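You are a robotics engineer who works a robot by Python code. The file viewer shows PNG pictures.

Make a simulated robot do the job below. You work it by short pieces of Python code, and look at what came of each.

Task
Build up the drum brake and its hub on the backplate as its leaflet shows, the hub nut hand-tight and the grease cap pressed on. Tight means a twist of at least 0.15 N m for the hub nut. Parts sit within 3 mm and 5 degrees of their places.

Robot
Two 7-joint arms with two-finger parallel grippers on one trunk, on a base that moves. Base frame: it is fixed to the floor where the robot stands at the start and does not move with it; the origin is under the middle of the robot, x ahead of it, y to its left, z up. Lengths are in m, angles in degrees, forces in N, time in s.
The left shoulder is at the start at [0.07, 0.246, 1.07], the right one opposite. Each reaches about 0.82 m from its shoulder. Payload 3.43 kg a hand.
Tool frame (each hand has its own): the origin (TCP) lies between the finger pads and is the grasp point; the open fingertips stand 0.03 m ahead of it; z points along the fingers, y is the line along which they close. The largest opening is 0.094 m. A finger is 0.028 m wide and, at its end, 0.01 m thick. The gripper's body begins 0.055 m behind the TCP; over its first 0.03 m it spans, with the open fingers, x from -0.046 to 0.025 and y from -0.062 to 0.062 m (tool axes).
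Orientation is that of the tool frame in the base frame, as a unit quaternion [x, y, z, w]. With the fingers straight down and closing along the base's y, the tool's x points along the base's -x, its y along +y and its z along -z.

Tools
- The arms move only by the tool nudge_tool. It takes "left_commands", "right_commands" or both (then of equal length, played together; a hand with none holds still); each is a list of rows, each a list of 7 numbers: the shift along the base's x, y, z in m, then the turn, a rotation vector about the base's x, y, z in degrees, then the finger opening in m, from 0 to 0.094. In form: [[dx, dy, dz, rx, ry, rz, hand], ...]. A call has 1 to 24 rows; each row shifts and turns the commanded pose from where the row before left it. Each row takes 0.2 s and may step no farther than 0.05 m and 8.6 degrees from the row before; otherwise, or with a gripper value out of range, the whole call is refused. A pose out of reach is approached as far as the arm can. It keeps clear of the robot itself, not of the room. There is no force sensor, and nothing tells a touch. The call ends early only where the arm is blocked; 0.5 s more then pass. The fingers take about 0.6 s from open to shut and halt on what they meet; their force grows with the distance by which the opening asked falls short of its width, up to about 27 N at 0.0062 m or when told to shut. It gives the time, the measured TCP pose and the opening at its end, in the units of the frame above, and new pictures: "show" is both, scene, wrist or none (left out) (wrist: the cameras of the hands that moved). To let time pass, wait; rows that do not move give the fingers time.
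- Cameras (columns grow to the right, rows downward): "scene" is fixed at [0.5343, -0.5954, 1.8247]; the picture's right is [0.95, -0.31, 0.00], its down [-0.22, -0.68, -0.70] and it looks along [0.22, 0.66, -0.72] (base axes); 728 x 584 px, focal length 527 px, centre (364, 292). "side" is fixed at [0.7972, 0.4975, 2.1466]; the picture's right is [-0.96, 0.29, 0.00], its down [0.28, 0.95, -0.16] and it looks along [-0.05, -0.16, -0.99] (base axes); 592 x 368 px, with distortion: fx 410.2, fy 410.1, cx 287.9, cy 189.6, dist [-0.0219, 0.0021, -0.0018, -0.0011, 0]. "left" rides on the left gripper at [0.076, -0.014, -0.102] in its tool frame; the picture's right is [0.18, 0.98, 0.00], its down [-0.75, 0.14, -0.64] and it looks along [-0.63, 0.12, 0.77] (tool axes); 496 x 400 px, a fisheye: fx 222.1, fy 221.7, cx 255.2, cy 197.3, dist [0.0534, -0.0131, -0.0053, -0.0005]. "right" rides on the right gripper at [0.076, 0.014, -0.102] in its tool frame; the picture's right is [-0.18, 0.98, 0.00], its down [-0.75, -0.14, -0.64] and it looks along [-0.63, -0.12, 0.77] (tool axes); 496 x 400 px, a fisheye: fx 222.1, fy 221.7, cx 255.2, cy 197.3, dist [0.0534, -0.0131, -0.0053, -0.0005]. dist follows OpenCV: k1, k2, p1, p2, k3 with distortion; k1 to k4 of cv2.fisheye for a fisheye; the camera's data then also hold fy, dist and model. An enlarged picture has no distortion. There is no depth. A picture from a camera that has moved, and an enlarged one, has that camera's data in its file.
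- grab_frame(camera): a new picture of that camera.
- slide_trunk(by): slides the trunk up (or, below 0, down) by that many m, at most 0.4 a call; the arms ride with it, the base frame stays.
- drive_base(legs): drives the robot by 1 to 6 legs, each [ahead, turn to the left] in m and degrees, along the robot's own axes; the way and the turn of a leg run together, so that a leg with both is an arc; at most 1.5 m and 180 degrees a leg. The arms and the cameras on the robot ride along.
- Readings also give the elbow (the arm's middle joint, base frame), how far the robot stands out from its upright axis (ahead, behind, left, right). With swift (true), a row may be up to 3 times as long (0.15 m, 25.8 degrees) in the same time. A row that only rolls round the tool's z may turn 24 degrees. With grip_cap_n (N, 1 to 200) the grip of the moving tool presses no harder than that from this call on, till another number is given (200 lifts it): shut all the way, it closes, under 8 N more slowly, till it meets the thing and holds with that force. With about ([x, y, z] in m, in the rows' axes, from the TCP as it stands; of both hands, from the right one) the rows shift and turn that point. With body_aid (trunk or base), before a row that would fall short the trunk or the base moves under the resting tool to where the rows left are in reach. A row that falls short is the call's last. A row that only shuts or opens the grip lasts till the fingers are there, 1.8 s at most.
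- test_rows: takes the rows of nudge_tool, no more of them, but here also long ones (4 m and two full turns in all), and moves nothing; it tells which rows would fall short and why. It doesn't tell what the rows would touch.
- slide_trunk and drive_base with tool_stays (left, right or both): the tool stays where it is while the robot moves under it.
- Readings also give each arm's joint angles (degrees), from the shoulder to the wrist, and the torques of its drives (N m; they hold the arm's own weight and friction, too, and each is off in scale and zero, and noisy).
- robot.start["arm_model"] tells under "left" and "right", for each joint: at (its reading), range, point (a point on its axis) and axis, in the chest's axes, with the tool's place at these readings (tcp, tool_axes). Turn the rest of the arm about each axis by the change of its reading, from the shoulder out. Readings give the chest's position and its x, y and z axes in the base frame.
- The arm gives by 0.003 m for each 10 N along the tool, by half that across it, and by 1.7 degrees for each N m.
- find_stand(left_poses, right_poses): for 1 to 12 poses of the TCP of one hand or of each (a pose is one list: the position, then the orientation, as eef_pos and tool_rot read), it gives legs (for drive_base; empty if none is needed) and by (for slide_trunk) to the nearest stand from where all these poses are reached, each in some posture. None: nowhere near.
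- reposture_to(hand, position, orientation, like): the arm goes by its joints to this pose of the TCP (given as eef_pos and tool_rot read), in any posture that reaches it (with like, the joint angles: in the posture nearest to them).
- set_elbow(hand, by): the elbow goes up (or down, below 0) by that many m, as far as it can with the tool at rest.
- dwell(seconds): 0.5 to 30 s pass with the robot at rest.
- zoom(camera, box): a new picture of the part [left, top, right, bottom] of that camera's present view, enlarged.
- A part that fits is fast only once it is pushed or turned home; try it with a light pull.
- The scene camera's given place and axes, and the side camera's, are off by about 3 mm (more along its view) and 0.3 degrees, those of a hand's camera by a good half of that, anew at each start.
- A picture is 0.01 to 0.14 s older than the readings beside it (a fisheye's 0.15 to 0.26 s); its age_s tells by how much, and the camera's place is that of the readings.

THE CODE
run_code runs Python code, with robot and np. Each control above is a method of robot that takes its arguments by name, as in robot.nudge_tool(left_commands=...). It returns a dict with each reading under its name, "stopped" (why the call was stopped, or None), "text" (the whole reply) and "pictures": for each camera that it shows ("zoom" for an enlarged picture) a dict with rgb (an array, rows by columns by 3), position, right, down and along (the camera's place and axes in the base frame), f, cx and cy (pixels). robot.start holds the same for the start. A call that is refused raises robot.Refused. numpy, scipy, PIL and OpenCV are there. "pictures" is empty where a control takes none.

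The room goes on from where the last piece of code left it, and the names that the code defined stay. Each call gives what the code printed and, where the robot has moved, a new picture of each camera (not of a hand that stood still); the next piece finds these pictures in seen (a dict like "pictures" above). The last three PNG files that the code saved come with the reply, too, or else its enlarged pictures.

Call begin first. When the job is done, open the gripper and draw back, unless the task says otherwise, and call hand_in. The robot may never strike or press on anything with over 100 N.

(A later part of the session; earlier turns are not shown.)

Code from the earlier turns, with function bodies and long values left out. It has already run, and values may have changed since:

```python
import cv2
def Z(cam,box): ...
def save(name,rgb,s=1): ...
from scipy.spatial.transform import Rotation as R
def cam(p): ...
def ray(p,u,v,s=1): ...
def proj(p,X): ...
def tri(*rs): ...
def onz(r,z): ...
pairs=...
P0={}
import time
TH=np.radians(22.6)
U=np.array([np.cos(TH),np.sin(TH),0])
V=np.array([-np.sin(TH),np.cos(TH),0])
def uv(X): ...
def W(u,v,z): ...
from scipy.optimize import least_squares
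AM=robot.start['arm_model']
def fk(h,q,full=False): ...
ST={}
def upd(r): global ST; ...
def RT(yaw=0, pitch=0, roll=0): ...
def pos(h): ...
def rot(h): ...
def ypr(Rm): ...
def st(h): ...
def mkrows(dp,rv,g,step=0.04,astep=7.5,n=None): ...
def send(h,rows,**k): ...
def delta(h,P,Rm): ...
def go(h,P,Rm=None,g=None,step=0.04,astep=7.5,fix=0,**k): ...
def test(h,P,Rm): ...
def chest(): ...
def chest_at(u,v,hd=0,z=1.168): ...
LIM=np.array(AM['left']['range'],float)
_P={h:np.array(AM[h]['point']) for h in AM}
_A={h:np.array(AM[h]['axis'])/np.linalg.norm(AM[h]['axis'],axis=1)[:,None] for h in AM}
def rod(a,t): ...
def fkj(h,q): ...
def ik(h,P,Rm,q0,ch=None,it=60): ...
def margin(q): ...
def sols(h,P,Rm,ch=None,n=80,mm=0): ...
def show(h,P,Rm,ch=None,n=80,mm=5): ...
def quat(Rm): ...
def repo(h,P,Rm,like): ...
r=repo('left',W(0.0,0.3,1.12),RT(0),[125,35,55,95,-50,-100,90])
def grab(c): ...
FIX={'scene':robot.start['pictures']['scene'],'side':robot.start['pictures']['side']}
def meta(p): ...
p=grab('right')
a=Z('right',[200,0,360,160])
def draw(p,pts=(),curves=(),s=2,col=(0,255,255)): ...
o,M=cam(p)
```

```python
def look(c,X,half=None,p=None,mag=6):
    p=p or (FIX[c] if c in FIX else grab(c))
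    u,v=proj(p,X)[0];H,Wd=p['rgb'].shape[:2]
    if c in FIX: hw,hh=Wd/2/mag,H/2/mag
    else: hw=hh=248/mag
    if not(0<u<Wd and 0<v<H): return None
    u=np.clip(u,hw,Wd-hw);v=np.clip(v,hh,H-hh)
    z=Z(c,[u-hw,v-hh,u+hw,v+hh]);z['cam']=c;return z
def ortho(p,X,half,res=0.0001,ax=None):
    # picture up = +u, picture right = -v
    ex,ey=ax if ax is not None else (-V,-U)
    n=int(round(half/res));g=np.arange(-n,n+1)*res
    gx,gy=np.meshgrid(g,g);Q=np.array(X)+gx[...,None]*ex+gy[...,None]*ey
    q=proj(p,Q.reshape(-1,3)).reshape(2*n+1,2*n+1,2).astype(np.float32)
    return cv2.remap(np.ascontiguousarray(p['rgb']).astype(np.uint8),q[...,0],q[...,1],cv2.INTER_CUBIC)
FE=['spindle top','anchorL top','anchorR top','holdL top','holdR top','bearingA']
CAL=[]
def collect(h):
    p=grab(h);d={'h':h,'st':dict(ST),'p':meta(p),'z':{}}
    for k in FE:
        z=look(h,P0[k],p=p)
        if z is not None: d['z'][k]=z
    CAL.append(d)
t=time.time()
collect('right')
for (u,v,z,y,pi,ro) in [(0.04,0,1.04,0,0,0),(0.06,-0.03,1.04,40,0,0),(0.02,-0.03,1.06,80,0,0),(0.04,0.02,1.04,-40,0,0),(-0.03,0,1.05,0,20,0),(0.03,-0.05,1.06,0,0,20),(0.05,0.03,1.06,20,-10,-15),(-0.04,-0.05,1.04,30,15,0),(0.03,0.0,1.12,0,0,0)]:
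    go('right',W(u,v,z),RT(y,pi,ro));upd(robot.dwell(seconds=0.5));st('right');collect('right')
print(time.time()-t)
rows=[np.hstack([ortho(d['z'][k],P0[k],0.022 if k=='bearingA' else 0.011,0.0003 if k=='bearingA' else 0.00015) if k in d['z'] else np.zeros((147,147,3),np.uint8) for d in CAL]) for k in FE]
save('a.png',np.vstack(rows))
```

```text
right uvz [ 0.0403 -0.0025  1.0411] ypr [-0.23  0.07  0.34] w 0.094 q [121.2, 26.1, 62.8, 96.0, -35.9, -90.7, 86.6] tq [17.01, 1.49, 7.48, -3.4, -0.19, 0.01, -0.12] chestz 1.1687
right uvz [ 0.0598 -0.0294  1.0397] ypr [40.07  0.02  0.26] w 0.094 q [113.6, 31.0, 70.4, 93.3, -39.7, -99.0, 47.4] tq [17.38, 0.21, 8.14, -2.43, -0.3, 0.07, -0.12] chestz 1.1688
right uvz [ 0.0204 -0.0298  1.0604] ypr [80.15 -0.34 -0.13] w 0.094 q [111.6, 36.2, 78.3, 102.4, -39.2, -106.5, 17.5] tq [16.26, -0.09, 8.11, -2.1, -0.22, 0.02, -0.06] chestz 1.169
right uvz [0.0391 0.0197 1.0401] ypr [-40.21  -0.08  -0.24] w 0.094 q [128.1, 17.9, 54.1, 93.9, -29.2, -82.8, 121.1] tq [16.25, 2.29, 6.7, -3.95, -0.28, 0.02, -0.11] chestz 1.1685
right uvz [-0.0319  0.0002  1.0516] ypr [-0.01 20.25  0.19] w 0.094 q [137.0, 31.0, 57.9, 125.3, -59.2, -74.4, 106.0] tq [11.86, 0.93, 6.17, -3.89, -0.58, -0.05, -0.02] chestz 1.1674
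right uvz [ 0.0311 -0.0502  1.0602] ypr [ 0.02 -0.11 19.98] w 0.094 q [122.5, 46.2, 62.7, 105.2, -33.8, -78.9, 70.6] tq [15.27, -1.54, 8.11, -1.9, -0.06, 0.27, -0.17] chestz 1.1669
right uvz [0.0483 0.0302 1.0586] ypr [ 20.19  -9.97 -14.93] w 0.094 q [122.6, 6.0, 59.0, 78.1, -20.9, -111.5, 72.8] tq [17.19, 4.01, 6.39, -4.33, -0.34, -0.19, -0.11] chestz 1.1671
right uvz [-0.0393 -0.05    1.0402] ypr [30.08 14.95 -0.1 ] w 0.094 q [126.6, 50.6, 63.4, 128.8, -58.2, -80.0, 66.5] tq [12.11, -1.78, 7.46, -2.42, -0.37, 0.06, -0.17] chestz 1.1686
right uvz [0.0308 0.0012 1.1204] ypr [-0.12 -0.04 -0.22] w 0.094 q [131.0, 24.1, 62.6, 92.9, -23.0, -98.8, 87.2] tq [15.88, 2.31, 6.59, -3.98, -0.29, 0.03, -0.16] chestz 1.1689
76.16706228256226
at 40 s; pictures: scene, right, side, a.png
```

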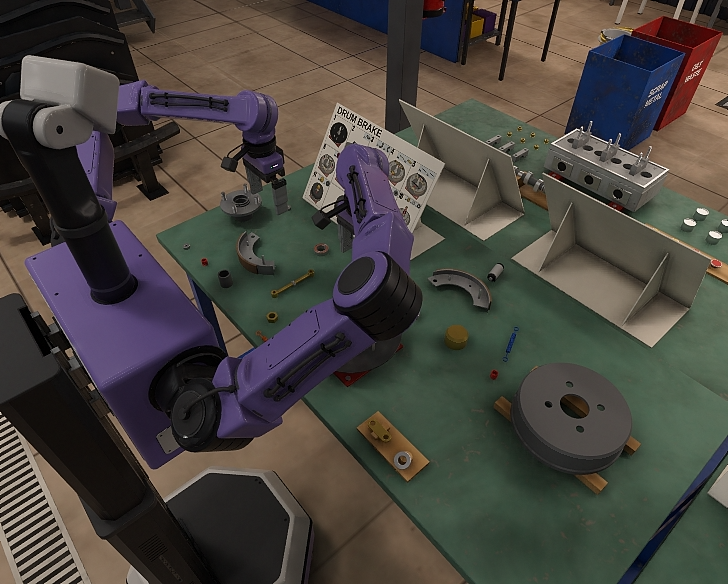

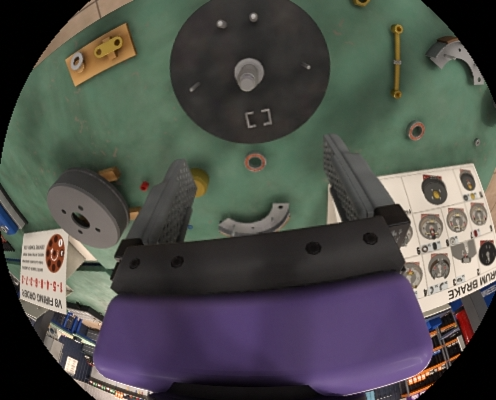

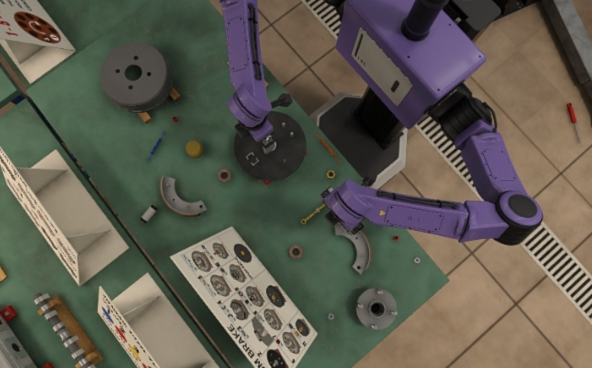

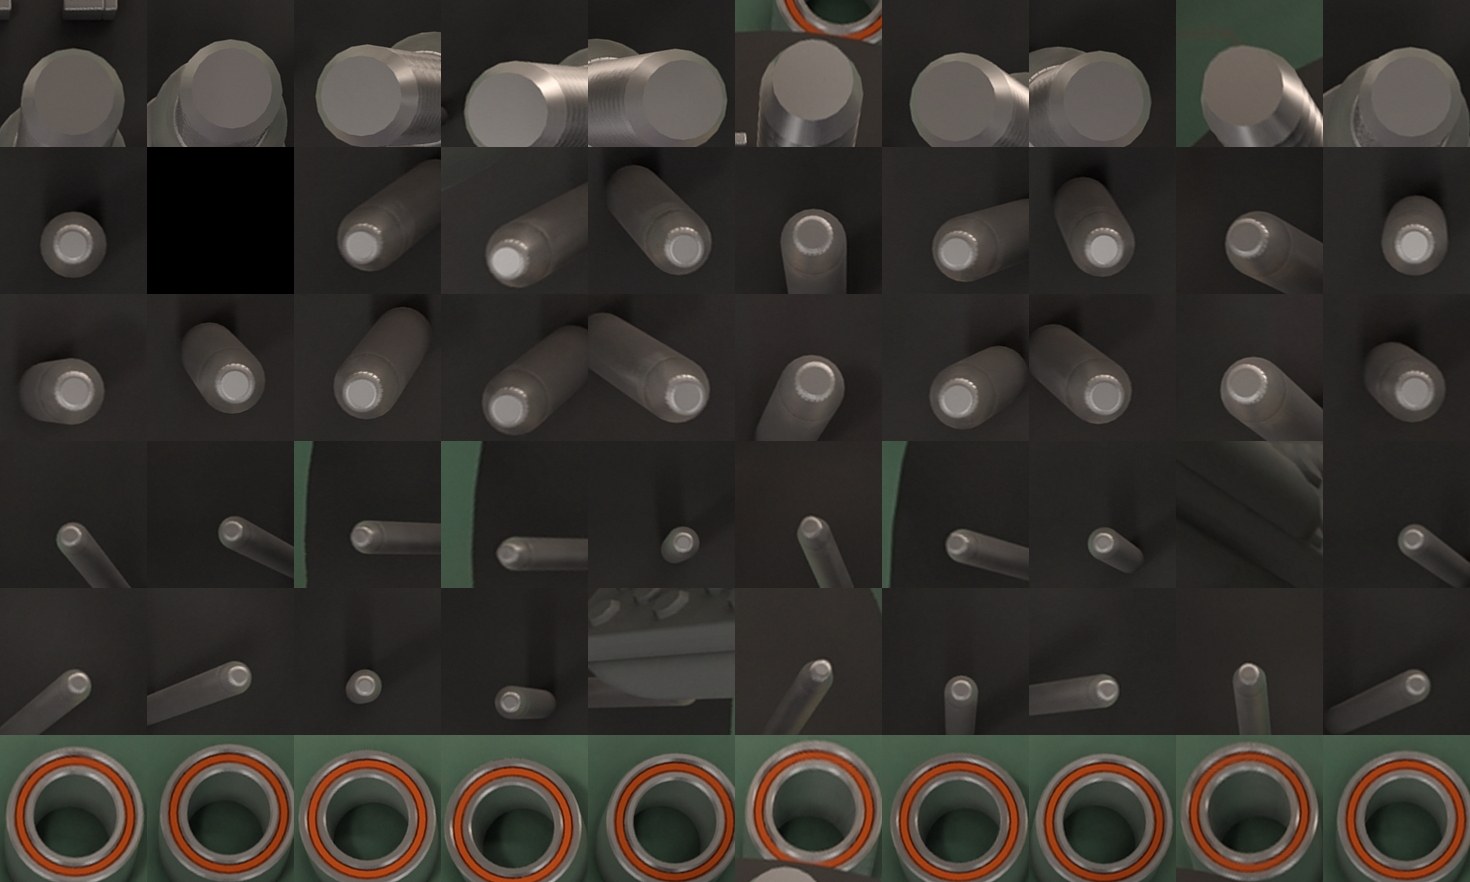

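```python
go('right',W(0.0,-0.35,1.12),RT(0));st('right')
n0=len(CAL)
go('left',W(0.03,0.05,1.10),RT(0))
for (u,v,z,y,pi,ro) in [(0,0,1.06,0,0,0),(0.03,0,1.04,0,0,0),(0.06,0.03,1.04,-40,0,0),(0.02,0.03,1.06,-80,0,0),(0.04,0.0,1.04,40,0,0),(-0.03,0,1.05,0,20,0),(0.03,0.05,1.06,0,0,-20),(0.04,0.0,1.06,-20,-10,10),(-0.04,0.05,1.04,-30,15,0),(0.03,0.0,1.12,0,0,0)]:
    go('left',W(u,v,z),RT(y,pi,ro));upd(robot.dwell(seconds=0.5));st('left');collect('left')
go('left',W(0.0,0.3,1.12),RT(0))
rows=[np.hstack([ortho(d['z'][k],P0[k],0.022 if k=='bearingA' else 0.011,0.0003 if k=='bearingA' else 0.00015) if k in d['z'] else np.zeros((147,147,3),np.uint8) for d in CAL[n0:]]) for k in FE]
save('a.png',np.vstack(rows))
```

```text
right uvz [-0.0023 -0.3517  1.1216] ypr [-0.12  0.18  0.31] w 0.094 q [146.7, 74.3, 48.0, 99.4, -30.2, -125.6, 65.3] tq [11.89, -8.89, 7.77, -1.49, -0.36, -0.07, -0.08] chestz 1.1656
left uvz [-0.0034  0.0004  1.0601] ypr [0.36 0.05 0.22] w 0.0942 q [123.2, 1.0, 66.8, 82.8, -26.5, -90.1, 97.1] tq [14.61, 4.03, 5.81, -4.37, 0.07, 0.07, 0.0] chestz 1.1686
left uvz [0.0315 0.0004 1.0398] ypr [-0.11  0.09 -0.13] w 0.0942 q [117.8, -0.9, 65.9, 75.0, -29.0, -90.9, 92.7] tq [15.63, 3.84, 6.04, -4.45, 0.09, 0.03, 0.0] chestz 1.168
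left uvz [0.062  0.0305 1.0408] ypr [-39.96   0.05  -0.34] w 0.0942 q [110.7, 4.7, 73.3, 72.8, -35.1, -99.3, 54.3] tq [16.61, 1.66, 6.57, -3.09, 0.09, 0.07, -0.03] chestz 1.1661
left uvz [0.0197 0.0288 1.0603] ypr [-80.24  -0.11   0.2 ] w 0.0942 q [108.2, 9.3, 81.9, 83.3, -38.3, -105.8, 25.9] tq [15.28, 1.31, 7.27, -2.56, 0.02, 0.02, -0.01] chestz 1.1694
left uvz [ 0.041  -0.0006  1.0393] ypr [40.07  0.02  0.26] w 0.0942 q [123.9, -5.6, 56.4, 72.4, -19.4, -85.5, 124.8] tq [14.89, 4.89, 4.75, -5.33, 0.08, 0.0, -0.07] chestz 1.1686
left uvz [-0.0314 -0.0002  1.051 ] ypr [ 0.02 20.05 -0.14] w 0.0942 q [135.1, 0.5, 63.4, 102.6, -48.3, -71.7, 110.4] tq [11.61, 4.88, 4.86, -5.23, -0.21, -0.07, -0.03] chestz 1.1678
left uvz [0.0308 0.0518 1.0581] ypr [ -0.23   0.02 -20.08] w 0.0942 q [117.6, 22.0, 68.8, 93.8, -35.2, -72.1, 81.4] tq [15.61, 0.52, 7.36, -3.26, 0.19, 0.35, 0.0] chestz 1.1682
left uvz [ 0.0401 -0.001   1.0609] ypr [-20.09  -9.92  10.24] w 0.0942 q [116.0, -13.0, 63.8, 55.1, -13.0, -117.1, 77.6] tq [15.8, 4.76, 4.71, -4.71, 0.0, -0.15, -0.09] chestz 1.1681
left uvz [-0.0401  0.0517  1.0406] ypr [-29.87  14.74  -0.1 ] w 0.0942 q [123.7, 19.3, 69.3, 113.0, -55.3, -74.5, 79.8] tq [12.18, 1.5, 6.7, -3.91, -0.09, -0.02, -0.1] chestz 1.1703
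left uvz [ 0.0313 -0.0014  1.1203] ypr [-0.23  0.27  0.18] w 0.0942 q [126.0, -2.3, 67.0, 69.8, -17.0, -100.4, 93.0] tq [14.5, 4.51, 5.38, -5.1, 0.01, 0.09, -0.05] chestz 1.1671
at 68 s; pictures: scene, right, left, side, a.png
```

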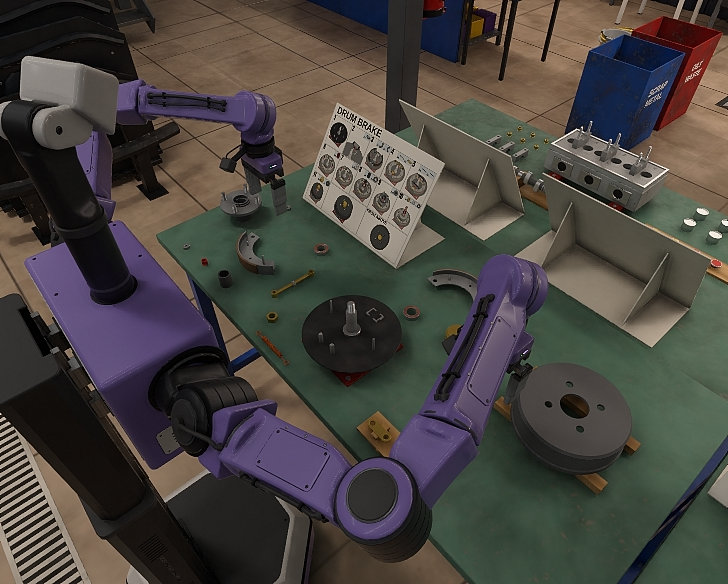

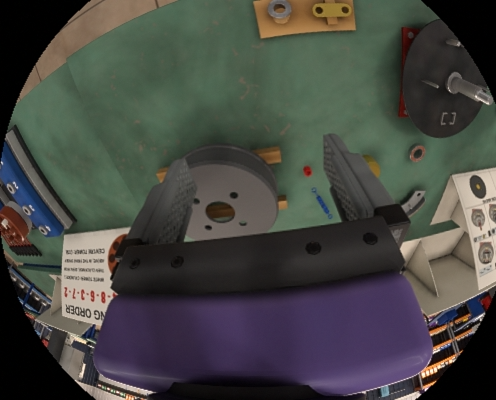

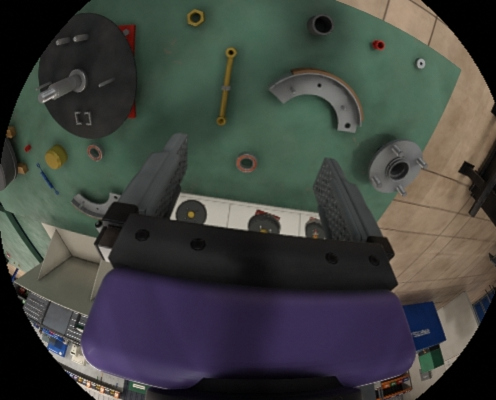

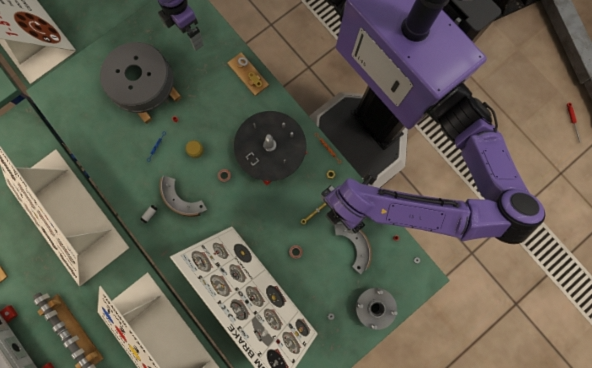

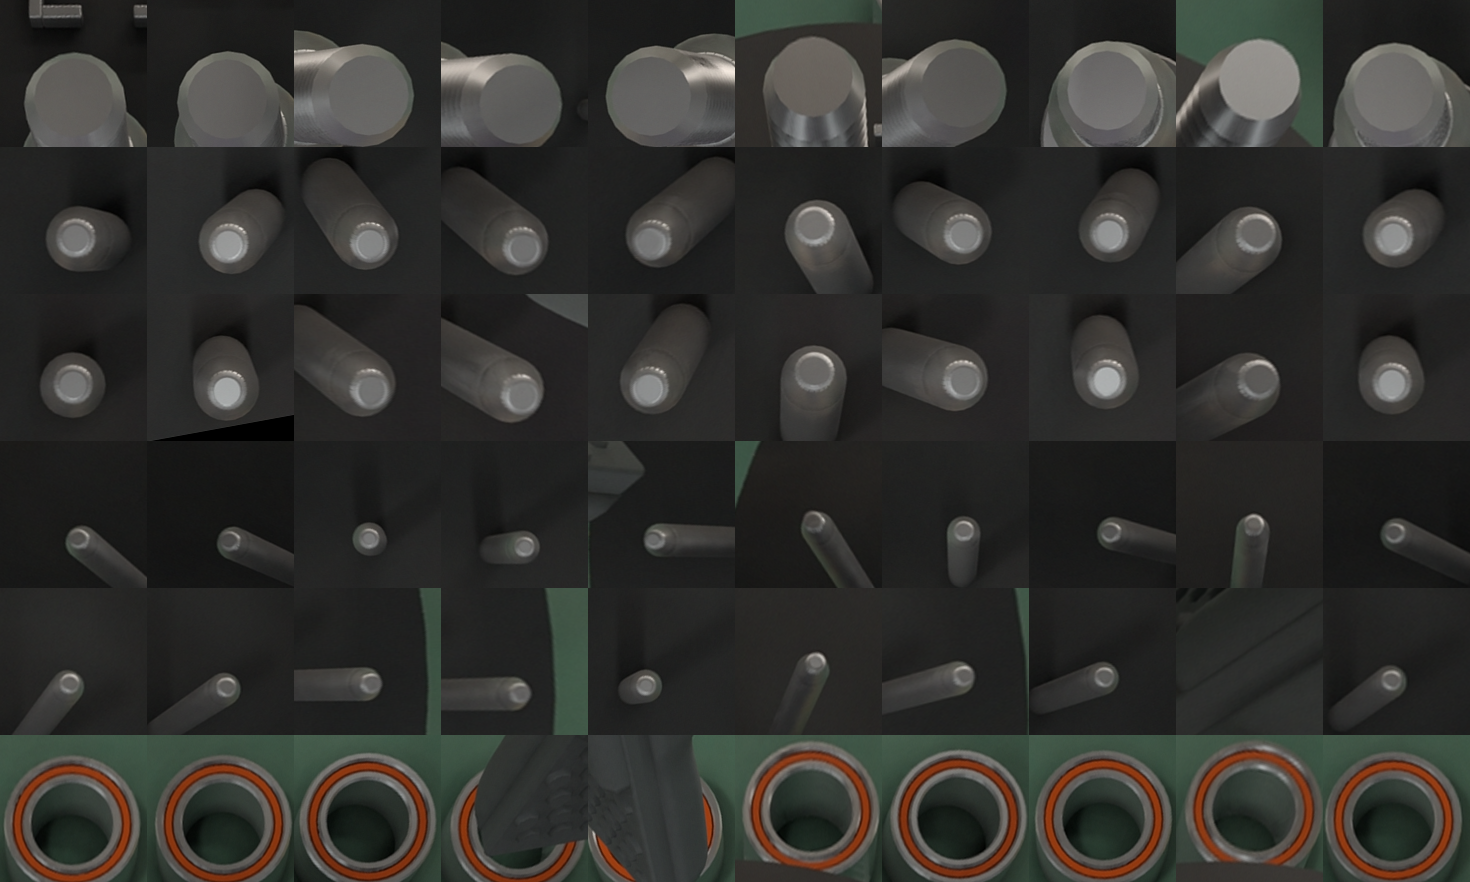

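```python
N=None
MR=[[(75,95),(231,88),(359,95),(507,112),(685,99),(813,80),(953,100),(1101,100),(1243,86),(1411,96)],
[(73,243),N,(361,246),(505,262),(684,248),(814,235),(957,251),(1103,248),(1247,235),(1414,245)],
[(74,391),(235,385),(361,394),(505,409),(686,396),(815,381),(957,399),(1104,396),(1246,382),(1415,391)],
[(71,535),(233,529),(362,537),(508,553),(683,542),(811,526),(958,545),(1103,543),N,(1414,538)],
[(78,682),(239,676),(365,686),(510,701),N,(821,670),(961,689),(1107,690),(1249,673),(1416,683)]]
ML=[[(75,98),(228,99),(368,95),(521,104),(651,96),(813,78),(961,88),(1106,90),(1259,80),(1393,92)],
[(75,238),(227,244),(370,243),(522,247),(650,243),(814,225),(963,235),(1108,234),(1255,233),(1392,237)],
[(73,383),(227,392),(370,390),(522,395),(650,389),(815,371),(963,381),(1107,381),(1258,380),(1391,384)],
[(78,538),(230,540),(369,538),(524,546),(655,540),(814,522),(963,530),(1109,531),(1254,524),(1393,532)],
[(70,682),(226,686),(370,683),(519,693),(646,685),(816,662),(963,677),(1104,676),N,(1391,680)]]
from scipy.ndimage import map_coordinates,gaussian_filter
def circ_refine(img,c,r,w=3,sig=1.0):
    g=gaussian_filter(img.astype(float).mean(2) if img.ndim==3 else img.astype(float),sig)
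    a=np.linspace(0,2*np.pi,72,endpoint=False);best=(-1,c)
    for dx in np.arange(-w,w+.01,0.25):
        for dy in np.arange(-w,w+.01,0.25):
            x,y=c[0]+dx,c[1]+dy
            d=map_coordinates(g,[y+(r+1)*np.sin(a),x+(r+1)*np.cos(a)],order=1)-map_coordinates(g,[y+(r-1)*np.sin(a),x+(r-1)*np.cos(a)],order=1)
            s=np.sqrt(np.abs(d)).mean()
            if s>best[0]: best=(s,(x,y))
    return best[1]
def orange_c(p,X):
    im=ortho(p,X,0.026,0.0002).astype(float);m=(im[...,0]>1.8*im[...,1])&(im[...,0]>70)
    y,x=np.nonzero(m)
    if len(x)<2000: return None
    f=least_squares(lambda c:np.hypot(x-c[0],y-c[1])-c[2],[130,130,80],loss='soft_l1',f_scale=8).x
    return np.array(X)-(f[0]-130)*0.0002*V-(f[1]-130)*0.0002*U
OBS=[]
for i,d in enumerate(CAL):
    M_=MR if i<10 else ML;j=i%10
    for r_,k in enumerate(FE):
        if k not in d['z']: continue
        if k=='bearingA':
            if i in(13,14): continue
            X=orange_c(d['z'][k],P0[k])
            if X is None: continue
        else:
            m=M_[r_][j]
            if m is None: continue
            X=P0[k]-(m[0]-147*j-73)*0.00015*V-(m[1]-147*r_-73)*0.00015*U
        o,M=cam(d['p']);c=M@(X-o);OBS.append((i,r_,c/np.linalg.norm(c)))
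def resid(x):
    pts=x[:18].reshape(6,3);out=[]
    for i,k,dc in OBS:
        d=CAL[i];m=x[18:24] if d['h']=='right' else x[24:30]
        o,M=cam(d['p']);o=o+M.T@m[:3];M=R.from_rotvec(m[3:]).as_matrix()@M
        c=M@(pts[k]-o);out.append((c-dc*(c@dc))*1000)
    return np.r_[np.concatenate(out),x[18:]*np.tile([50,50,50,30,30,30],2)]
s=least_squares(resid,np.r_[np.concatenate([P0[k] for k in FE]),np.zeros(12)],x_scale=1e-3)
e=resid(s.x)[:-12].reshape(-1,3);print('rms',np.sqrt((e**2).sum(1).mean()))
for k,X in zip(FE,s.x[:18].reshape(6,3)): print(k,uv(X),(X-P0[k])*1000)
print(s.x[18:].reshape(2,6)*np.array([1000]*3+[57.3]*3))
for i in range(20):
    idx=[n for n,o in enumerate(OBS) if o[0]==i];d=CAL[i];h=d['h'];o,M=cam(d['p']);Rt=R.from_quat(d['st'][h+'_tool_rot']).as_matrix()
    print(i,e[idx].mean(0).round(2),e[idx].std(0).round(2),(Rt.T@(o-d['st'][h+'_eef_pos'])*1000).round(1),(R.from_matrix(M@Rt).as_rotvec(degrees=True)).round(2))
save('a.png',np.zeros((8,8,3)))
```

```text
rms 0.9670697056744159
spindle top [-0.0056 -0.0004  0.9947] [-4.9738 -2.4627  2.5897]
anchorL top [-0.0778  0.0199  0.9303] [-5.2541 -2.3298  2.6425]
anchorR top [-0.0779 -0.0203  0.9305] [-5.3043 -2.5182  3.0943]
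holdL top [-0.0051  0.074   0.9415] [-4.8008 -2.2258  2.0403]
holdR top [-0.0056 -0.0749  0.9417] [-5.185  -3.1305  2.9189]
bearingA [ 0.1652 -0.0258  0.8629] [-4.5138 -3.7651  2.8816]
[[-0.2876 -0.9695 -3.3195  0.1425  0.0708 -0.3619]
 [ 1.9986  0.9148 -5.2202 -0.0899  0.4778  0.0994]]
0 [-0.87  0.09  0.06] [0.28 0.35 0.1 ] [  76.4   13.7 -103.6] [ 29.01  34.86 -96.08]
1 [ 0.62 -0.94 -0.47] [0.11 0.2  0.33] [  75.7   13.5 -102.7] [ 28.84  34.95 -95.9 ]
2 [-0.16 -0.3  -0.16] [0.12 0.16 0.08] [  76.5   13.5 -102.9] [ 28.89  34.86 -96.07]
3 [-0.69  0.71  0.32] [0.11 0.32 0.2 ] [  78.3   15.3 -102.3] [ 28.93  34.88 -96.01]
4 [ 0.49 -0.49 -0.23] [0.35 0.08 0.17] [  76.5   13.2 -101.4] [ 29.22  34.95 -96.04]
5 [-0.19 -0.07 -0.07] [0.2  0.21 0.06] [  76.4   15.2 -101.3] [ 28.81  34.97 -95.98]
6 [0.26 0.78 0.49] [0.22 0.09 0.22] [  77.7   13.  -102.2] [ 28.97  34.86 -96.04]
7 [-1.01  0.3   0.22] [0.19 0.25 0.16] [  75.7   15.3 -103. ] [ 28.87  34.89 -96.19]
8 [ 0.64 -0.16 -0.19] [0.31 0.13 0.22] [  76.    13.6 -101.9] [ 28.94  34.96 -96.  ]
9 [ 1.2  -0.19 -0.13] [0.23 0.15 0.21] [  76.7   14.1 -101.9] [ 28.8   34.95 -96.02]
10 [ 0.02  0.09 -0.08] [0.24 0.34 0.12] [  75.3  -14.9 -101.1] [ 33.2   27.76 -75.93]
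11 [0.53 0.77 0.5 ] [0.13 0.14 0.28] [  75.2  -15.8 -102. ] [ 33.26  27.62 -76.08]
12 [-0.72  0.95  0.52] [0.46 0.27 0.46] [  77.7  -13.8 -103.1] [ 33.35  27.45 -75.87]
13 [-0.09  1.02  0.33] [0.15 0.16 0.25] [  78.9  -13.8 -101.3] [ 33.23  27.53 -75.83]
14 [-0.31 -0.36 -0.2 ] [0.21 0.2  0.23] [  74.6  -13.4 -101.7] [ 33.28  27.56 -75.88]
15 [ 0.9  -0.58 -0.31] [0.13 0.26 0.22] [  75.1  -14.6 -102.2] [ 33.17  27.69 -75.91]
16 [ 0.19 -0.5  -0.25] [0.2  0.18 0.1 ] [  74.   -14.2 -103.6] [ 33.13  27.58 -75.84]
17 [ 0.34 -0.71 -0.32] [0.32 0.28 0.14] [  75.9  -14.3 -102.2] [ 33.27  27.57 -75.75]
18 [-0.71 -0.52 -0.11] [0.28 0.46 0.07] [  76.6  -13.6 -103.2] [ 33.44  27.57 -75.98]
19 [-0.34 -0.13 -0.09] [0.08 0.09 0.05] [  77.1  -14.2 -101.9] [ 33.17  27.61 -75.94]
at 68 s; pictures: a.png
```

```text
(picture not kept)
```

```python
MN={}
for h,idx in(('right',range(10)),('left',range(10,20))):
    ts=[];rs=[]
    for i in idx:
        d=CAL[i];o,M=cam(d['p']);Rt=R.from_quat(d['st'][h+'_tool_rot']).as_matrix()
        ts.append(Rt.T@(o-d['st'][h+'_eef_pos']));rs.append(M@Rt)
    MN[h]=(np.array([0.076,0.014 if h=='right' else -0.014,-0.102]),R.from_matrix(rs).mean().as_matrix())
    print(h,np.mean(ts,0),MN[h][1])
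def tool_from_cam(h,p):
    o,M=cam(p);Rt=R.from_matrix(M.T@MN[h][1]).as_matrix();return o-Rt@MN[h][0],Rt
TR=[(0,0,1.06,0,0,0),(0.04,0,1.04,0,0,0),(0.06,-0.03,1.04,40,0,0),(0.02,-0.03,1.06,80,0,0),(0.04,0.02,1.04,-40,0,0),(-0.03,0,1.05,0,20,0),(0.03,-0.05,1.06,0,0,20),(0.05,0.03,1.06,20,-10,-15),(-0.04,-0.05,1.04,30,15,0),(0.03,0.0,1.12,0,0,0)]+[(0,0,1.06,0,0,0),(0.03,0,1.04,0,0,0),(0.06,0.03,1.04,-40,0,0),(0.02,0.03,1.06,-80,0,0),(0.04,0.0,1.04,40,0,0),(-0.03,0,1.05,0,20,0),(0.03,0.05,1.06,0,0,-20),(0.04,0.0,1.06,-20,-10,10),(-0.04,0.05,1.04,-30,15,0),(0.03,0.0,1.12,0,0,0)]
SRC={k:[] for k in('cam','eef','avg','cmd','fk')}
for i,d in enumerate(CAL):
    h=d['h'];s_=d['st'];a=tool_from_cam(h,d['p']);b=(np.array(s_[h+'_eef_pos']),R.from_quat(s_[h+'_tool_rot']).as_matrix())
    SRC['cam'].append(a);SRC['eef'].append(b);SRC['avg'].append(((a[0]+b[0])/2,R.from_matrix([a[1],b[1]]).mean().as_matrix()))
    if i%10==0: c=SRC['avg'][-1]
    else:
        pb=SRC['eef'][-2];c=(c[0]+W(*TR[i][:3])-pb[0],RT(*TR[i][3:])@pb[1].T@c[1])
    SRC['cmd'].append(c)
    T,Ro=fk(h,s_[h+'_joint angles']);Cm=np.array(s_['chest axes']).T
    SRC['fk'].append((s_['chest position']+Cm@T,Cm@Ro))
    print(i,[((SRC[k][-1][0]-a[0])*1000).round(1) for k in('eef','cmd','fk')],[R.from_matrix(SRC[k][-1][1]@a[1].T).as_rotvec(degrees=True).round(2) for k in('eef','cmd')])
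def BA(src,w=50):
    def resid(x):
        pts=x[:18].reshape(6,3);out=[]
        for i,k,dc in OBS:
            h=CAL[i]['h'];m=x[18:24] if h=='right' else x[24:30];T,Rt=src[i]
            o=T+Rt@MN[h][0];M=MN[h][1]@Rt.T
            o=o+M.T@m[:3];M=R.from_rotvec(m[3:]).as_matrix()@M
            c=M@(pts[k]-o);out.append((c-dc*(c@dc))*1000)
        return np.r_[np.concatenate(out),x[18:]*np.tile([w,w,w,30,30,30],2)]
    s=least_squares(resid,np.r_[np.concatenate([P0[k] for k in FE]),np.zeros(12)],x_scale=1e-3)
    e=resid(s.x)[:-12].reshape(-1,3);print('rms',np.sqrt((e**2).sum(1).mean()),uv(s.x[:3]));print(s.x[18:].reshape(2,6)*np.array([1000]*3+[57.3]*3));return s.x
for k in SRC: print(k);BA(SRC[k])
```

```text
right [ 0.0766  0.014  -0.1023] [[-0.184   0.9829  0.0007]
 [-0.7539 -0.1407 -0.6418]
 [-0.6307 -0.1186  0.7669]]
left [ 0.076  -0.0143 -0.1022] [[ 0.1847  0.9828  0.0001]
 [-0.7534  0.1416 -0.6421]
 [-0.6311  0.1185  0.7666]]
0 [array([ 0.3,  0.3, -1.6]), array([ 0.1,  0.2, -0.8]), array([-7. , -2.8,  0.7])] [array([-0.09, -0.02,  0.02]), array([-0.05, -0.01,  0.01])]
1 [array([-0.5,  0.4, -0.7]), array([-1.9,  2.4, -1. ]), array([-6.8, -3. ,  3. ])] [array([ 0.12,  0.02, -0.1 ]), array([-0.17, -0.04,  0.12])]
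2 [array([-0.2,  0.8, -0.8]), array([-1.2,  2.3, -0.8]), array([-6.4, -2.9,  2.7])] [array([ 0.04, -0.05,  0.02]), array([-0.28, -0.5 ,  0.17])]
3 [array([ 0.8,  2.6, -0.3]), array([-0.5,  3.8, -0.7]), array([-5.3, -1.1,  3.1])] [array([ 0.02, -0.01, -0.03]), array([ 0.36, -0.36, -0.04])]
4 [array([0.3, 0.5, 0.4]), array([-0.2,  2.4, -0.1]), array([-6.4, -3. ,  3.1])] [array([-0.07,  0.25, -0.01]), array([-0.34, -0.02,  0.18])]
5 [array([ 0.6, -0.8,  0.9]), array([ 1.8,  1.6, -1.2]), array([-5.4, -3.7,  2.3])] [array([0.12, 0.  , 0.02]), array([-0.22, -0.24,  0.09])]
6 [array([1.2, 1.5, 0.2]), array([ 1.4,  3.7, -2.2]), array([-5.6, -2.4,  1.4])] [array([-0.06, -0.02, -0.01]), array([-0.27, -0.41,  0.14])]
7 [array([ 0.7, -1.2, -0.5]), array([ 2.5,  1.5, -1.4]), array([-5.7, -3.5,  2.4])] [array([ 0.01, -0.02,  0.16]), array([-0.18, -0.34,  0.31])]
8 [array([-0.4,  0.3,  0. ]), array([ 0.8,  2.7, -1.1]), array([-6.2, -2.4,  2.2])] [array([-0.01,  0.05, -0.  ]), array([-0.05, -0.29, -0.1 ])]
9 [array([0.7, 0.4, 0.2]), array([ 1.6,  1.3, -1.4]), array([-5.6, -2. ,  2.3])] [array([ 0.12, -0.02,  0.01]), array([ 0.13, -0.26,  0.11])]
10 [array([-1.3,  0.8,  0.8]), array([-0.7,  0.4,  0.4]), array([-7.1, -2.5,  4.2])] [array([0.07, 0.12, 0.09]), array([0.03, 0.06, 0.05])]
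11 [array([-1.5,  1.5,  0. ]), array([-2. ,  0.1, -0.2]), array([-6.6, -2.6,  2.5])] [array([-0.05, -0.02,  0.17]), array([0.01, 0.06, 0.24])]
12 [array([ 1.6, -1. , -1.1]), array([-0.6, -3.7, -2.1]), array([-5.4, -4.7,  1.6])] [array([-0.14,  0.  , -0.09]), array([ 0.3 , -0.03, -0.06])]
13 [array([ 1.4, -2.7,  0.8]), array([-1. , -4. , -0.5]), array([-6.5, -4.1,  2.5])] [array([-0.04, -0.03, -0.09]), array([ 0.07, -0.22,  0.18])]
14 [array([ 0. , -1.5,  0.3]), array([-3.5, -2.7, -0.3]), array([-7.2, -3.7,  3.3])] [array([-0.01, -0.03, -0.03]), array([-0.04, -0.06,  0.17])]
15 [array([-1. ,  0.5, -0.5]), array([-3.4,  0. , -2.1]), array([-8.5, -1.8,  1.1])] [array([0.06, 0.05, 0.08]), array([0.06, 0.12, 0.28])]
16 [array([-1.7, -0.9, -1.6]), array([-4. , -3.3, -1.3]), array([-8.2, -2.2,  2.1])] [array([ 0.12, -0.04, -0.02]), array([0.23, 0.16, 0.35])]
17 [array([-0.1,  0.1, -0.1]), array([-3. , -1.4, -0.7]), array([-7.1, -2.8,  1.8])] [array([-0.01,  0.04, -0.14]), array([-0.01,  0.06,  0.35])]
18 [array([ 0.6, -0.7, -1.2]), array([-1.4, -3.8, -2.4]), array([-6.6, -2.9,  1.6])] [array([-0.16,  0.1 ,  0.  ]), array([-0.29, -0.04,  0.34])]
19 [array([0.9, 0.8, 0.2]), array([-2.8, -1.4, -1.3]), array([-6.1, -3.9,  0.9])] [array([ 0.06, -0.02,  0.05]), array([-0.16,  0.01,  0.62])]
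cam
rms 0.9649649213454539 [-0.0056 -0.0004  0.9947]
[[-0.291  -0.964  -3.3247  0.1419  0.0699 -0.3601]
 [ 2.0043  0.9078 -5.2197 -0.0887  0.4791  0.1033]]
eef
rms 0.9189756248880411 [-0.0058 -0.0007  0.9959]
[[-0.8234  1.2678 -3.7761 -0.4861 -0.0899 -0.2938]
 [-0.1257  2.8779 -4.9421 -0.5967  0.2368 -0.2488]]
avg
rms 0.6761950309396104 [-0.0057 -0.0005  0.9953]
[[-0.5664  0.1592 -3.5396 -0.1745 -0.0119 -0.3272]
 [ 0.926   1.9046 -5.0705 -0.3454  0.3547 -0.0729]]
cmd
rms 1.3777221578363577 [-0.0061 -0.001   0.9939]
[[-3.5862  0.2021 -1.3749 -0.7247 -0.8451  0.1778]
 [-1.4258 -0.335   0.2845  0.0096 -0.3362  0.1138]]
fk
rms 0.8278529527145783 [-0.0122  0.0001  0.9958]
[[ 1.4133 -1.0092 -1.492  -0.2721  0.3687 -0.6321]
 [ 1.2688  0.3548 -2.4246 -0.3048  0.5333 -0.5996]]
at 68 s; pictures: none, as the robot has not moved
```

```python
def BA2():
    src=SRC['avg']
    def resid(x):
        pts=x[:18].reshape(6,3);out=[];pv=x[30:].reshape(20,6);cs=[]
        for i in range(20):
            h=CAL[i]['h'];m=x[18:24] if h=='right' else x[24:30];T,Rt=src[i]
            T=T+pv[i,:3];Rt=R.from_rotvec(pv[i,3:]).as_matrix()@Rt
            o=T+Rt@MN[h][0];M=MN[h][1]@Rt.T
            cs.append((o+M.T@m[:3],R.from_rotvec(m[3:]).as_matrix()@M))
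        for i,k,dc in OBS:
            o,M=cs[i];c=M@(pts[k]-o);out.append((c-dc*(c@dc))/0.00012)
        return np.r_[np.concatenate(out),x[18:30]/np.tile([.002,.002,.004,.003,.003,.003],2),(pv/np.array([.00055]*3+[.0008]*3)).ravel()]
    s=least_squares(resid,np.r_[np.concatenate([P0[k] for k in FE]),np.zeros(132)],x_scale=1e-3)
    e=resid(s.x)[:3*len(OBS)].reshape(-1,3)*0.12;print('rms',np.sqrt((e**2).sum(1).mean()))
    sg=np.sqrt(np.diag(np.linalg.inv(s.jac.T@s.jac)))
    print(s.x[18:30].reshape(2,6)*np.array([1000]*3+[57.3]*3));print(sg[18:30].reshape(2,6)*np.array([1000]*3+[57.3]*3),sg[:3]*1000)
    print(s.x[30:].reshape(20,6).std(0)*np.array([1000]*3+[57.3]*3))
    return s.x
xb=BA2()
PT={k:X for k,X in zip(FE,xb[:18].reshape(6,3))}
for k in FE: print(k,uv(PT[k]))
MC={}
for h,m in(('right',xb[18:24]),('left',xb[24:30])):
    MC[h]=(MN[h][0]+MN[h][1].T@m[:3],R.from_rotvec(m[3:]).as_matrix()@MN[h][1]);print(h,MC[h][0])
def setcam(p,o,M):
    p=dict(p);p['position']=o;p['right'],p['down'],p['along']=M;return p
def intool(p,h): return setcam(p,*MC[h])
for h,nm in(('right','a.png'),('left','b.png')):
    z=Z(h,[140,100,380,260]);zt=intool(z,h);w=ST[h+'_grip_width']/2
    cv_=[np.array([[-.014,s*w,0.03],[.014,s*w,0.03],[.014,s*(w+.01),0.03],[-.014,s*(w+.01),0.03],[-.014,s*w,0.03],[-.014,s*w,0],[.014,s*w,0],[.014,s*w,0.03]]) for s in(1,-1)]
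    save(nm,draw(zt,curves=cv_,s=3)[300:1100])
```

```text
rms 0.11953355463534794
[[-0.5503 -0.5345 -2.5003 -0.086  -0.1013 -0.0453]
 [-0.0296  0.0735 -4.1334 -0.0309  0.1201  0.0413]]
[[0.3223 0.5584 1.1136 0.0434 0.0517 0.0576]
 [0.3296 0.5589 1.1185 0.0432 0.0534 0.0591]] [0.3147 0.268  0.6977]
[0.5023 0.4234 0.3829 0.036  0.0268 0.039 ]
spindle top [-0.0056 -0.0007  0.9946]
anchorL top [-0.0775  0.0192  0.9304]
anchorR top [-0.0775 -0.0208  0.9304]
holdL top [-0.0055  0.0733  0.9416]
holdR top [-0.0053 -0.0747  0.9418]
bearingA [ 0.1644 -0.0249  0.8628]
right [ 0.0781  0.0138 -0.1036]
left [ 0.0785 -0.0145 -0.1052]
at 68 s; pictures: a.png, b.png
```

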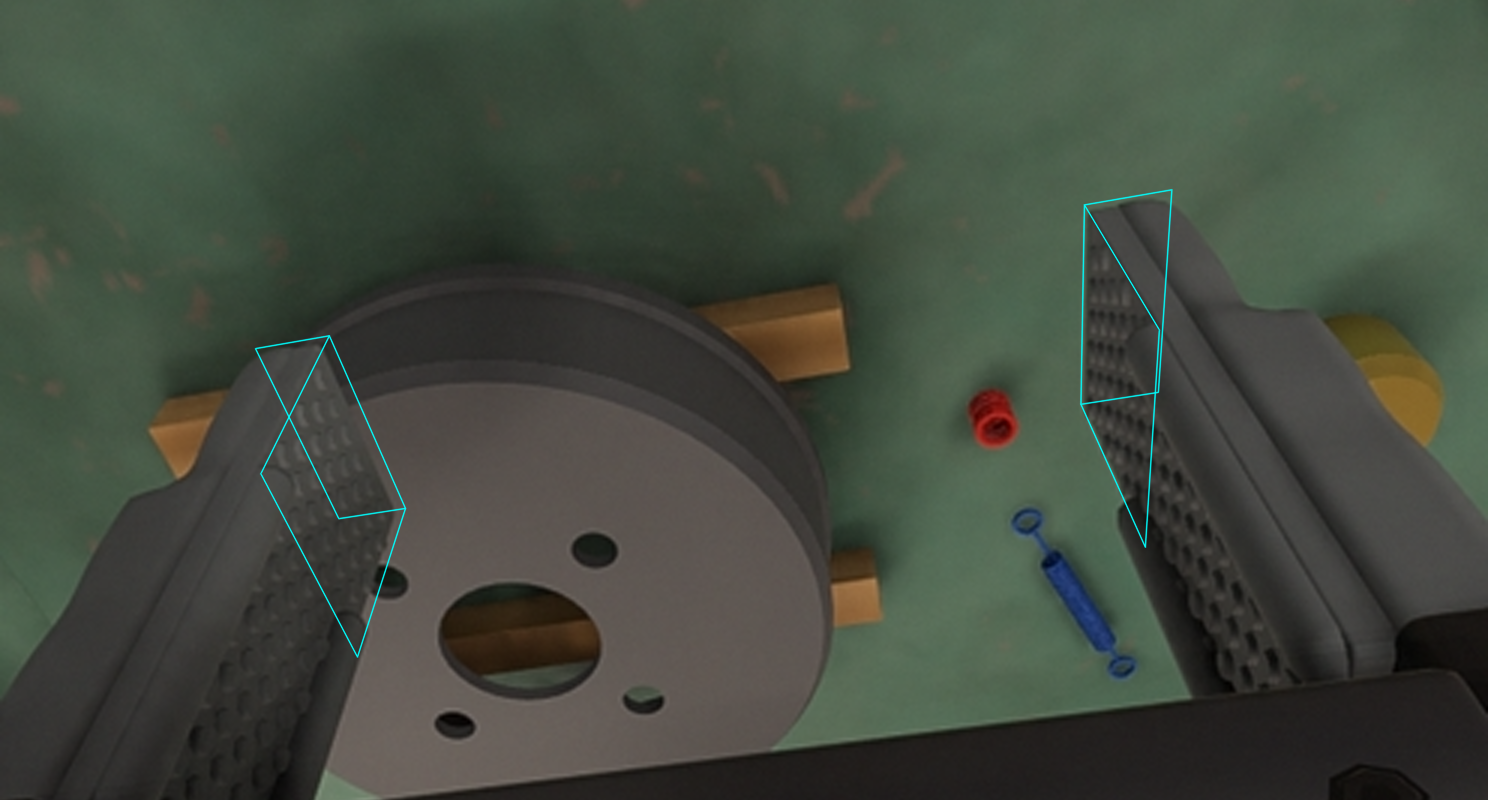

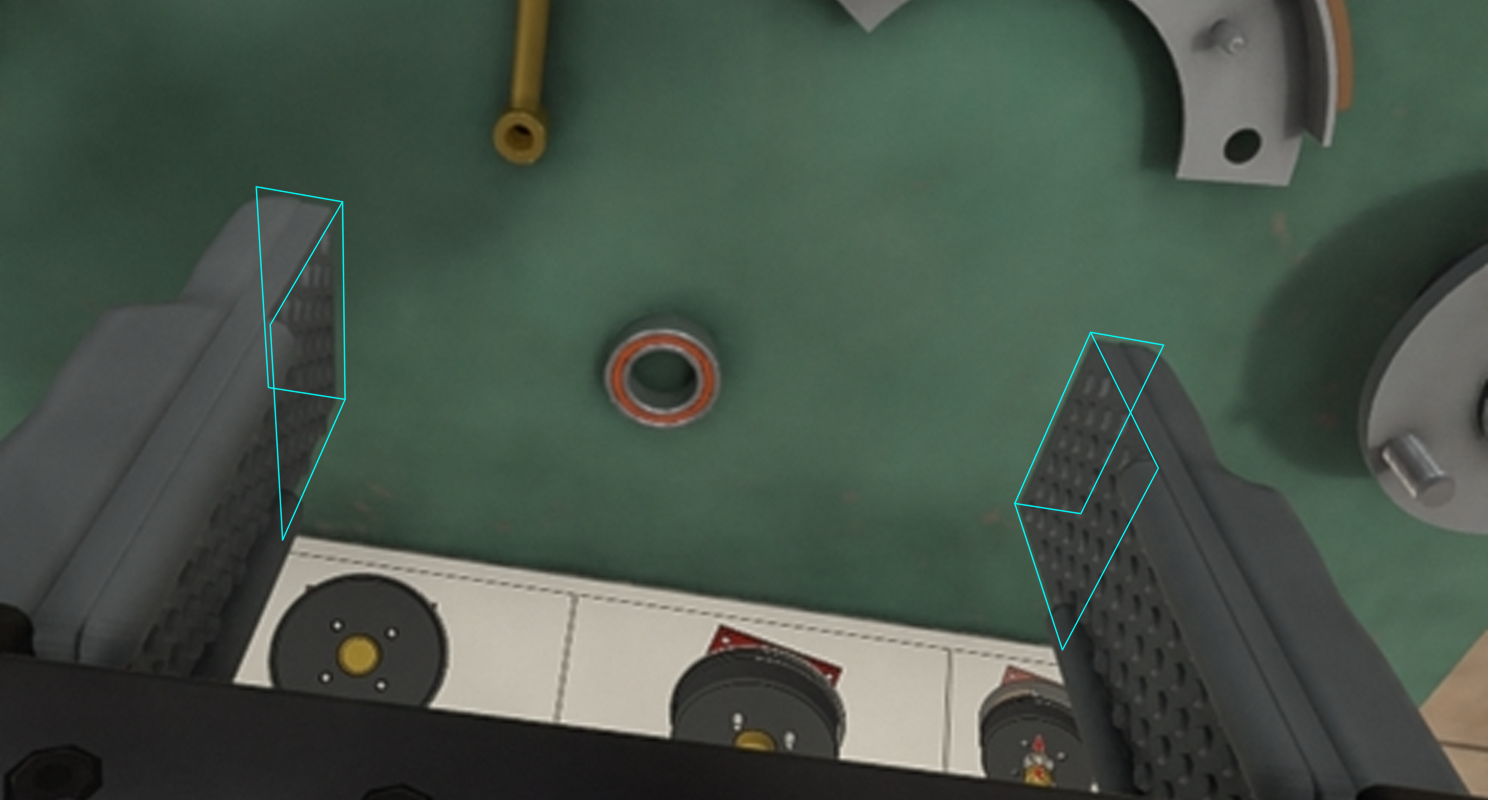

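```python
d=(PT['holdL top']-PT['holdR top']);print(np.degrees(np.arctan2(-d[0],d[1])))
O=np.array([*((PT['spindle top']+PT['holdL top']+PT['holdR top'])/3)[:2],0])
TH=np.radians(22.65);U=np.array([np.cos(TH),np.sin(TH),0]);V=np.array([-np.sin(TH),np.cos(TH),0])
for k in FE: print(k,uv(PT[k]))
POSE={}
def tpose(h,p=None):
    p=p or grab(h);a=tool_from_cam(h,p);T=(a[0]+pos(h))/2;Rt=R.from_matrix([a[1],a[1],rot(h)]).mean().as_matrix()
    POSE[h]=(T,Rt);return T,Rt
def corr(p,h,TR_=None):
    T,Rt=TR_ or POSE[h];q=setcam(p,T+Rt@MC[h][0],MC[h][1]@Rt.T);q['h']=h;return q
FR={}
def snap(h):
    p=grab(h);tpose(h,p);FR[h]=corr(p,h);return FR[h]
FC={c:FIX[c] for c in FIX}
def L(c,X,mag=6):
    p=FC[c] if c in FC else corr(FR[c],c)
    z=look(c,X,p=p,mag=mag)
    if z is None: print('out of view',c);return None
    return setcam(z,*cam(p))
# correct the fixed cameras
FO={c:[] for c in FIX};names=[k for k in pairs if k!='red corner']
for k in names:
    for c,a in zip(('scene','side'),pairs[k]):
        o,d=ray(*a);FO[c].append(cam(FIX[c])[1]@d)
def resid(x):
    pts=x[12:].reshape(-1,3);out=[]
    for j,c in enumerate(('scene','side')):
        o,M=cam(FIX[c]);m=x[6*j:6*j+6];o=o+M.T@m[:3];M=R.from_rotvec(m[3:]).as_matrix()@M
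        cc=(pts-o)@M.T;dc=np.array(FO[c]);out.append(((cc-dc*(cc*dc).sum(1)[:,None])/0.0003).ravel())
        out.append(m/np.array([.003,.003,.006,.005,.005,.005]))
    for k in FE: out.append((pts[names.index(k)]-PT[k])/0.0002)
    # parts that lie on the same level bench
    for a,b in(('bearingA','bearingB'),('cup1','cup2'),('red1','red2'),('shoeA big','shoeB big'),('shoeA small','shoeB small'),('or1','blue1'),('or2','blue2'),('drum h1','drum h3'),('drum h2','drum h4')):
        out.append([(pts[names.index(a),2]-pts[names.index(b),2])/0.0004])
    return np.concatenate(out)
s=least_squares(resid,np.r_[np.zeros(12),np.concatenate([P0[k] for k in names])],x_scale=1e-3,loss='soft_l1')
print(s.x[:12].reshape(2,6)*np.array([1000]*3+[57.3]*3),np.sqrt(np.mean(s.fun**2)))
for j,c in enumerate(('scene','side')):
    o,M=cam(FIX[c]);m=s.x[6*j:6*j+6];FC[c]=setcam(FIX[c],o+M.T@m[:3],R.from_rotvec(m[3:]).as_matrix()@M)
P1={k:X for k,X in zip(names,s.x[12:].reshape(-1,3))}
for k in names: print(k,uv(P1[k]))
test('left',W(0,0.12,1.10),RT(-90,40))
test('right',W(0,-0.08,1.10),RT(90,0))
```

```text
22.677849022226468
spindle top [-0.0001  0.      0.9946]
anchorL top [-0.072   0.02    0.9304]
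anchorR top [-0.0721 -0.02    0.9304]
holdL top [0.     0.074  0.9416]
holdR top [ 0.0001 -0.074   0.9418]
bearingA [ 0.1699 -0.0243  0.8628]
[[-0.7408 -1.3499 -0.7576  0.134   0.0783 -0.0289]
 [-0.2136  0.4965  0.2353 -0.2462 -0.2523  0.0221]] 0.3718715217302553
spindle top [-0.0001 -0.      0.9946]
anchorL top [-0.072   0.02    0.9304]
anchorR top [-0.0721 -0.02    0.9304]
holdL top [0.     0.074  0.9417]
holdR top [ 0.0001 -0.074   0.9417]
seat c1 [0.0824 0.0183 0.9043]
seat c2 [0.058  0.018  0.9033]
seat c3 [ 0.0826 -0.0173  0.9053]
seat c4 [ 0.0582 -0.0176  0.9045]
bearingA [ 0.1698 -0.0243  0.8628]
bearingB [0.1463 0.3073 0.863 ]
cup1 [-0.1293  0.5662  0.8594]
cup2 [0.1865 0.5258 0.8595]
red1 [-0.1238  0.4723  0.8665]
spacer [-0.1188  0.3684  0.8883]
strut1 [-0.0481  0.2499  0.8654]
strut2 [0.068  0.25   0.8651]
shoeB big [0.0271 0.4661 0.8691]
shoeB small [-0.0269  0.3949  0.8685]
shoeB longpin [-0.0107  0.3525  0.8974]
shoeB shortpin [-0.0029  0.4442  0.8821]
hub c [0.0684 0.5852 0.9124]
stud1 [0.1073 0.6175 0.9276]
stud2 [0.0365 0.6248 0.9275]
stud3 [0.0291 0.5537 0.9285]
stud4 [0.0997 0.5467 0.9284]
shoeA big [0.2866 0.0091 0.8692]
shoeA small [ 0.3413 -0.0627  0.8686]
cap [ 0.1916 -0.1503  0.8833]
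blue1 [ 0.3274 -0.2228  0.8532]
blue2 [ 0.2364 -0.2625  0.8531]
red2 [ 0.1795 -0.2757  0.8665]
link1 [-0.1079 -0.1945  0.8706]
link2 [-0.1082 -0.2345  0.8702]
washer [-0.1159 -0.2906  0.8657]
drum c [ 0.1904 -0.4505  0.9319]
drum h1 [ 0.226  -0.415   0.9323]
drum h2 [ 0.1547 -0.415   0.9324]
drum h3 [ 0.1552 -0.4857  0.9321]
drum h4 [ 0.2264 -0.4857  0.9321]
nut [-0.0964  0.1885  0.8634]
or1 [-0.1475  0.1722  0.853 ]
or2 [-0.1475  0.0564  0.8532]
every row is in reach
every row is in reach
at 68 s; pictures: scene, side
```

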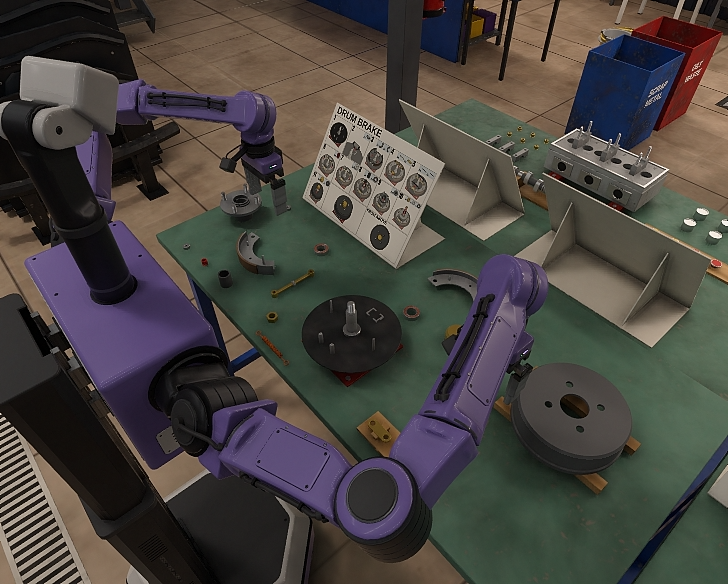

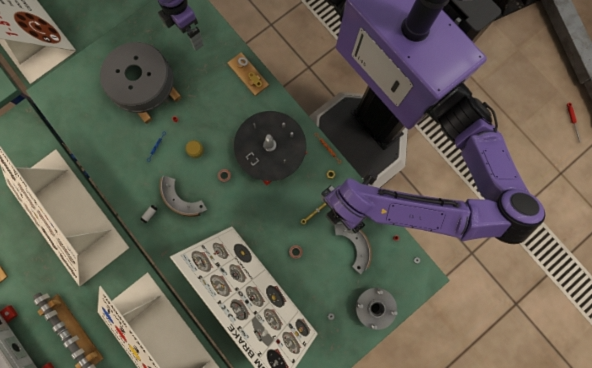

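```python
go('right',W(0,-0.08,1.08),RT(90,0));st('right')
go('left',W(0,0.06,1.10),RT(-90,55));st('left')
upd(robot.dwell(seconds=0.5))
snap('left');snap('right')
T,Rt=POSE['right']
def grid(im,half,res,step=0.01,lab=(0,0),sg=(1,1)):
    im=np.ascontiguousarray(im);n=int(round(half/res))
    for ax in(0,1):
        k0=int(np.ceil((lab[ax]-half)/step));k1=int(np.floor((lab[ax]+half)/step))
        for k in range(k0,k1+1):
            c=int(round(n+sg[ax]*(k*step-lab[ax])/res));ov=im.copy()
            cv2.line(ov,(c,0) if ax==0 else (0,c),(c,2*n) if ax==0 else (2*n,c),(0,255,255),1);im=cv2.addWeighted(ov,0.25,im,0.75,0)
            cv2.putText(im,str(int(round(k*step*1000))),(c+2,12) if ax==0 else (2,c-2),cv2.FONT_HERSHEY_SIMPLEX,0.4,(255,255,0),1,cv2.LINE_AA)
    return im
X=T+Rt@np.array([-0.014,0,-0.03])
z=L('left',X,mag=2.5)
save('a.png',grid(ortho(z,X,0.08,0.00016,(Rt[:,1],Rt[:,2])),0.08,0.00016,lab=(0,-0.03)))
go('right',None,g=0.0);upd(robot.dwell(seconds=1));st('right')
z=L('left',X,mag=2.5)
save('b.png',grid(ortho(z,X,0.08,0.00016,(Rt[:,1],Rt[:,2])),0.08,0.00016,lab=(0,-0.03)))
```

```text
right uvz [ 0.0019 -0.0794  1.0767] ypr [90.35 -0.25 -0.03] w 0.094 q [121.6, 45.6, 70.7, 110.7, -35.6, -104.8, 3.1] tq [14.14, 0.18, 8.09, -2.35, -0.4, 0.02, -0.15] chestz 1.1693
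left uvz [0.002  0.0628 1.0995] ypr [-90.31  55.13   0.4 ] w 0.0942 q [93.7, 46.3, 92.6, 112.4, -44.6, -51.8, -20.6] tq [12.99, 0.27, 8.39, -0.53, 0.3, 0.79, -0.07] chestz 1.1689
right uvz [ 0.0022 -0.0798  1.0763] ypr [90.1  -0.13 -0.22] w 0.0 q [120.9, 45.9, 71.7, 110.5, -35.6, -105.5, 3.7] tq [14.54, -0.6, 7.64, -2.49, -0.26, -0.03, -0.17] chestz 1.1689
at 77 s; pictures: scene, right, left, side, a.png, b.png
```

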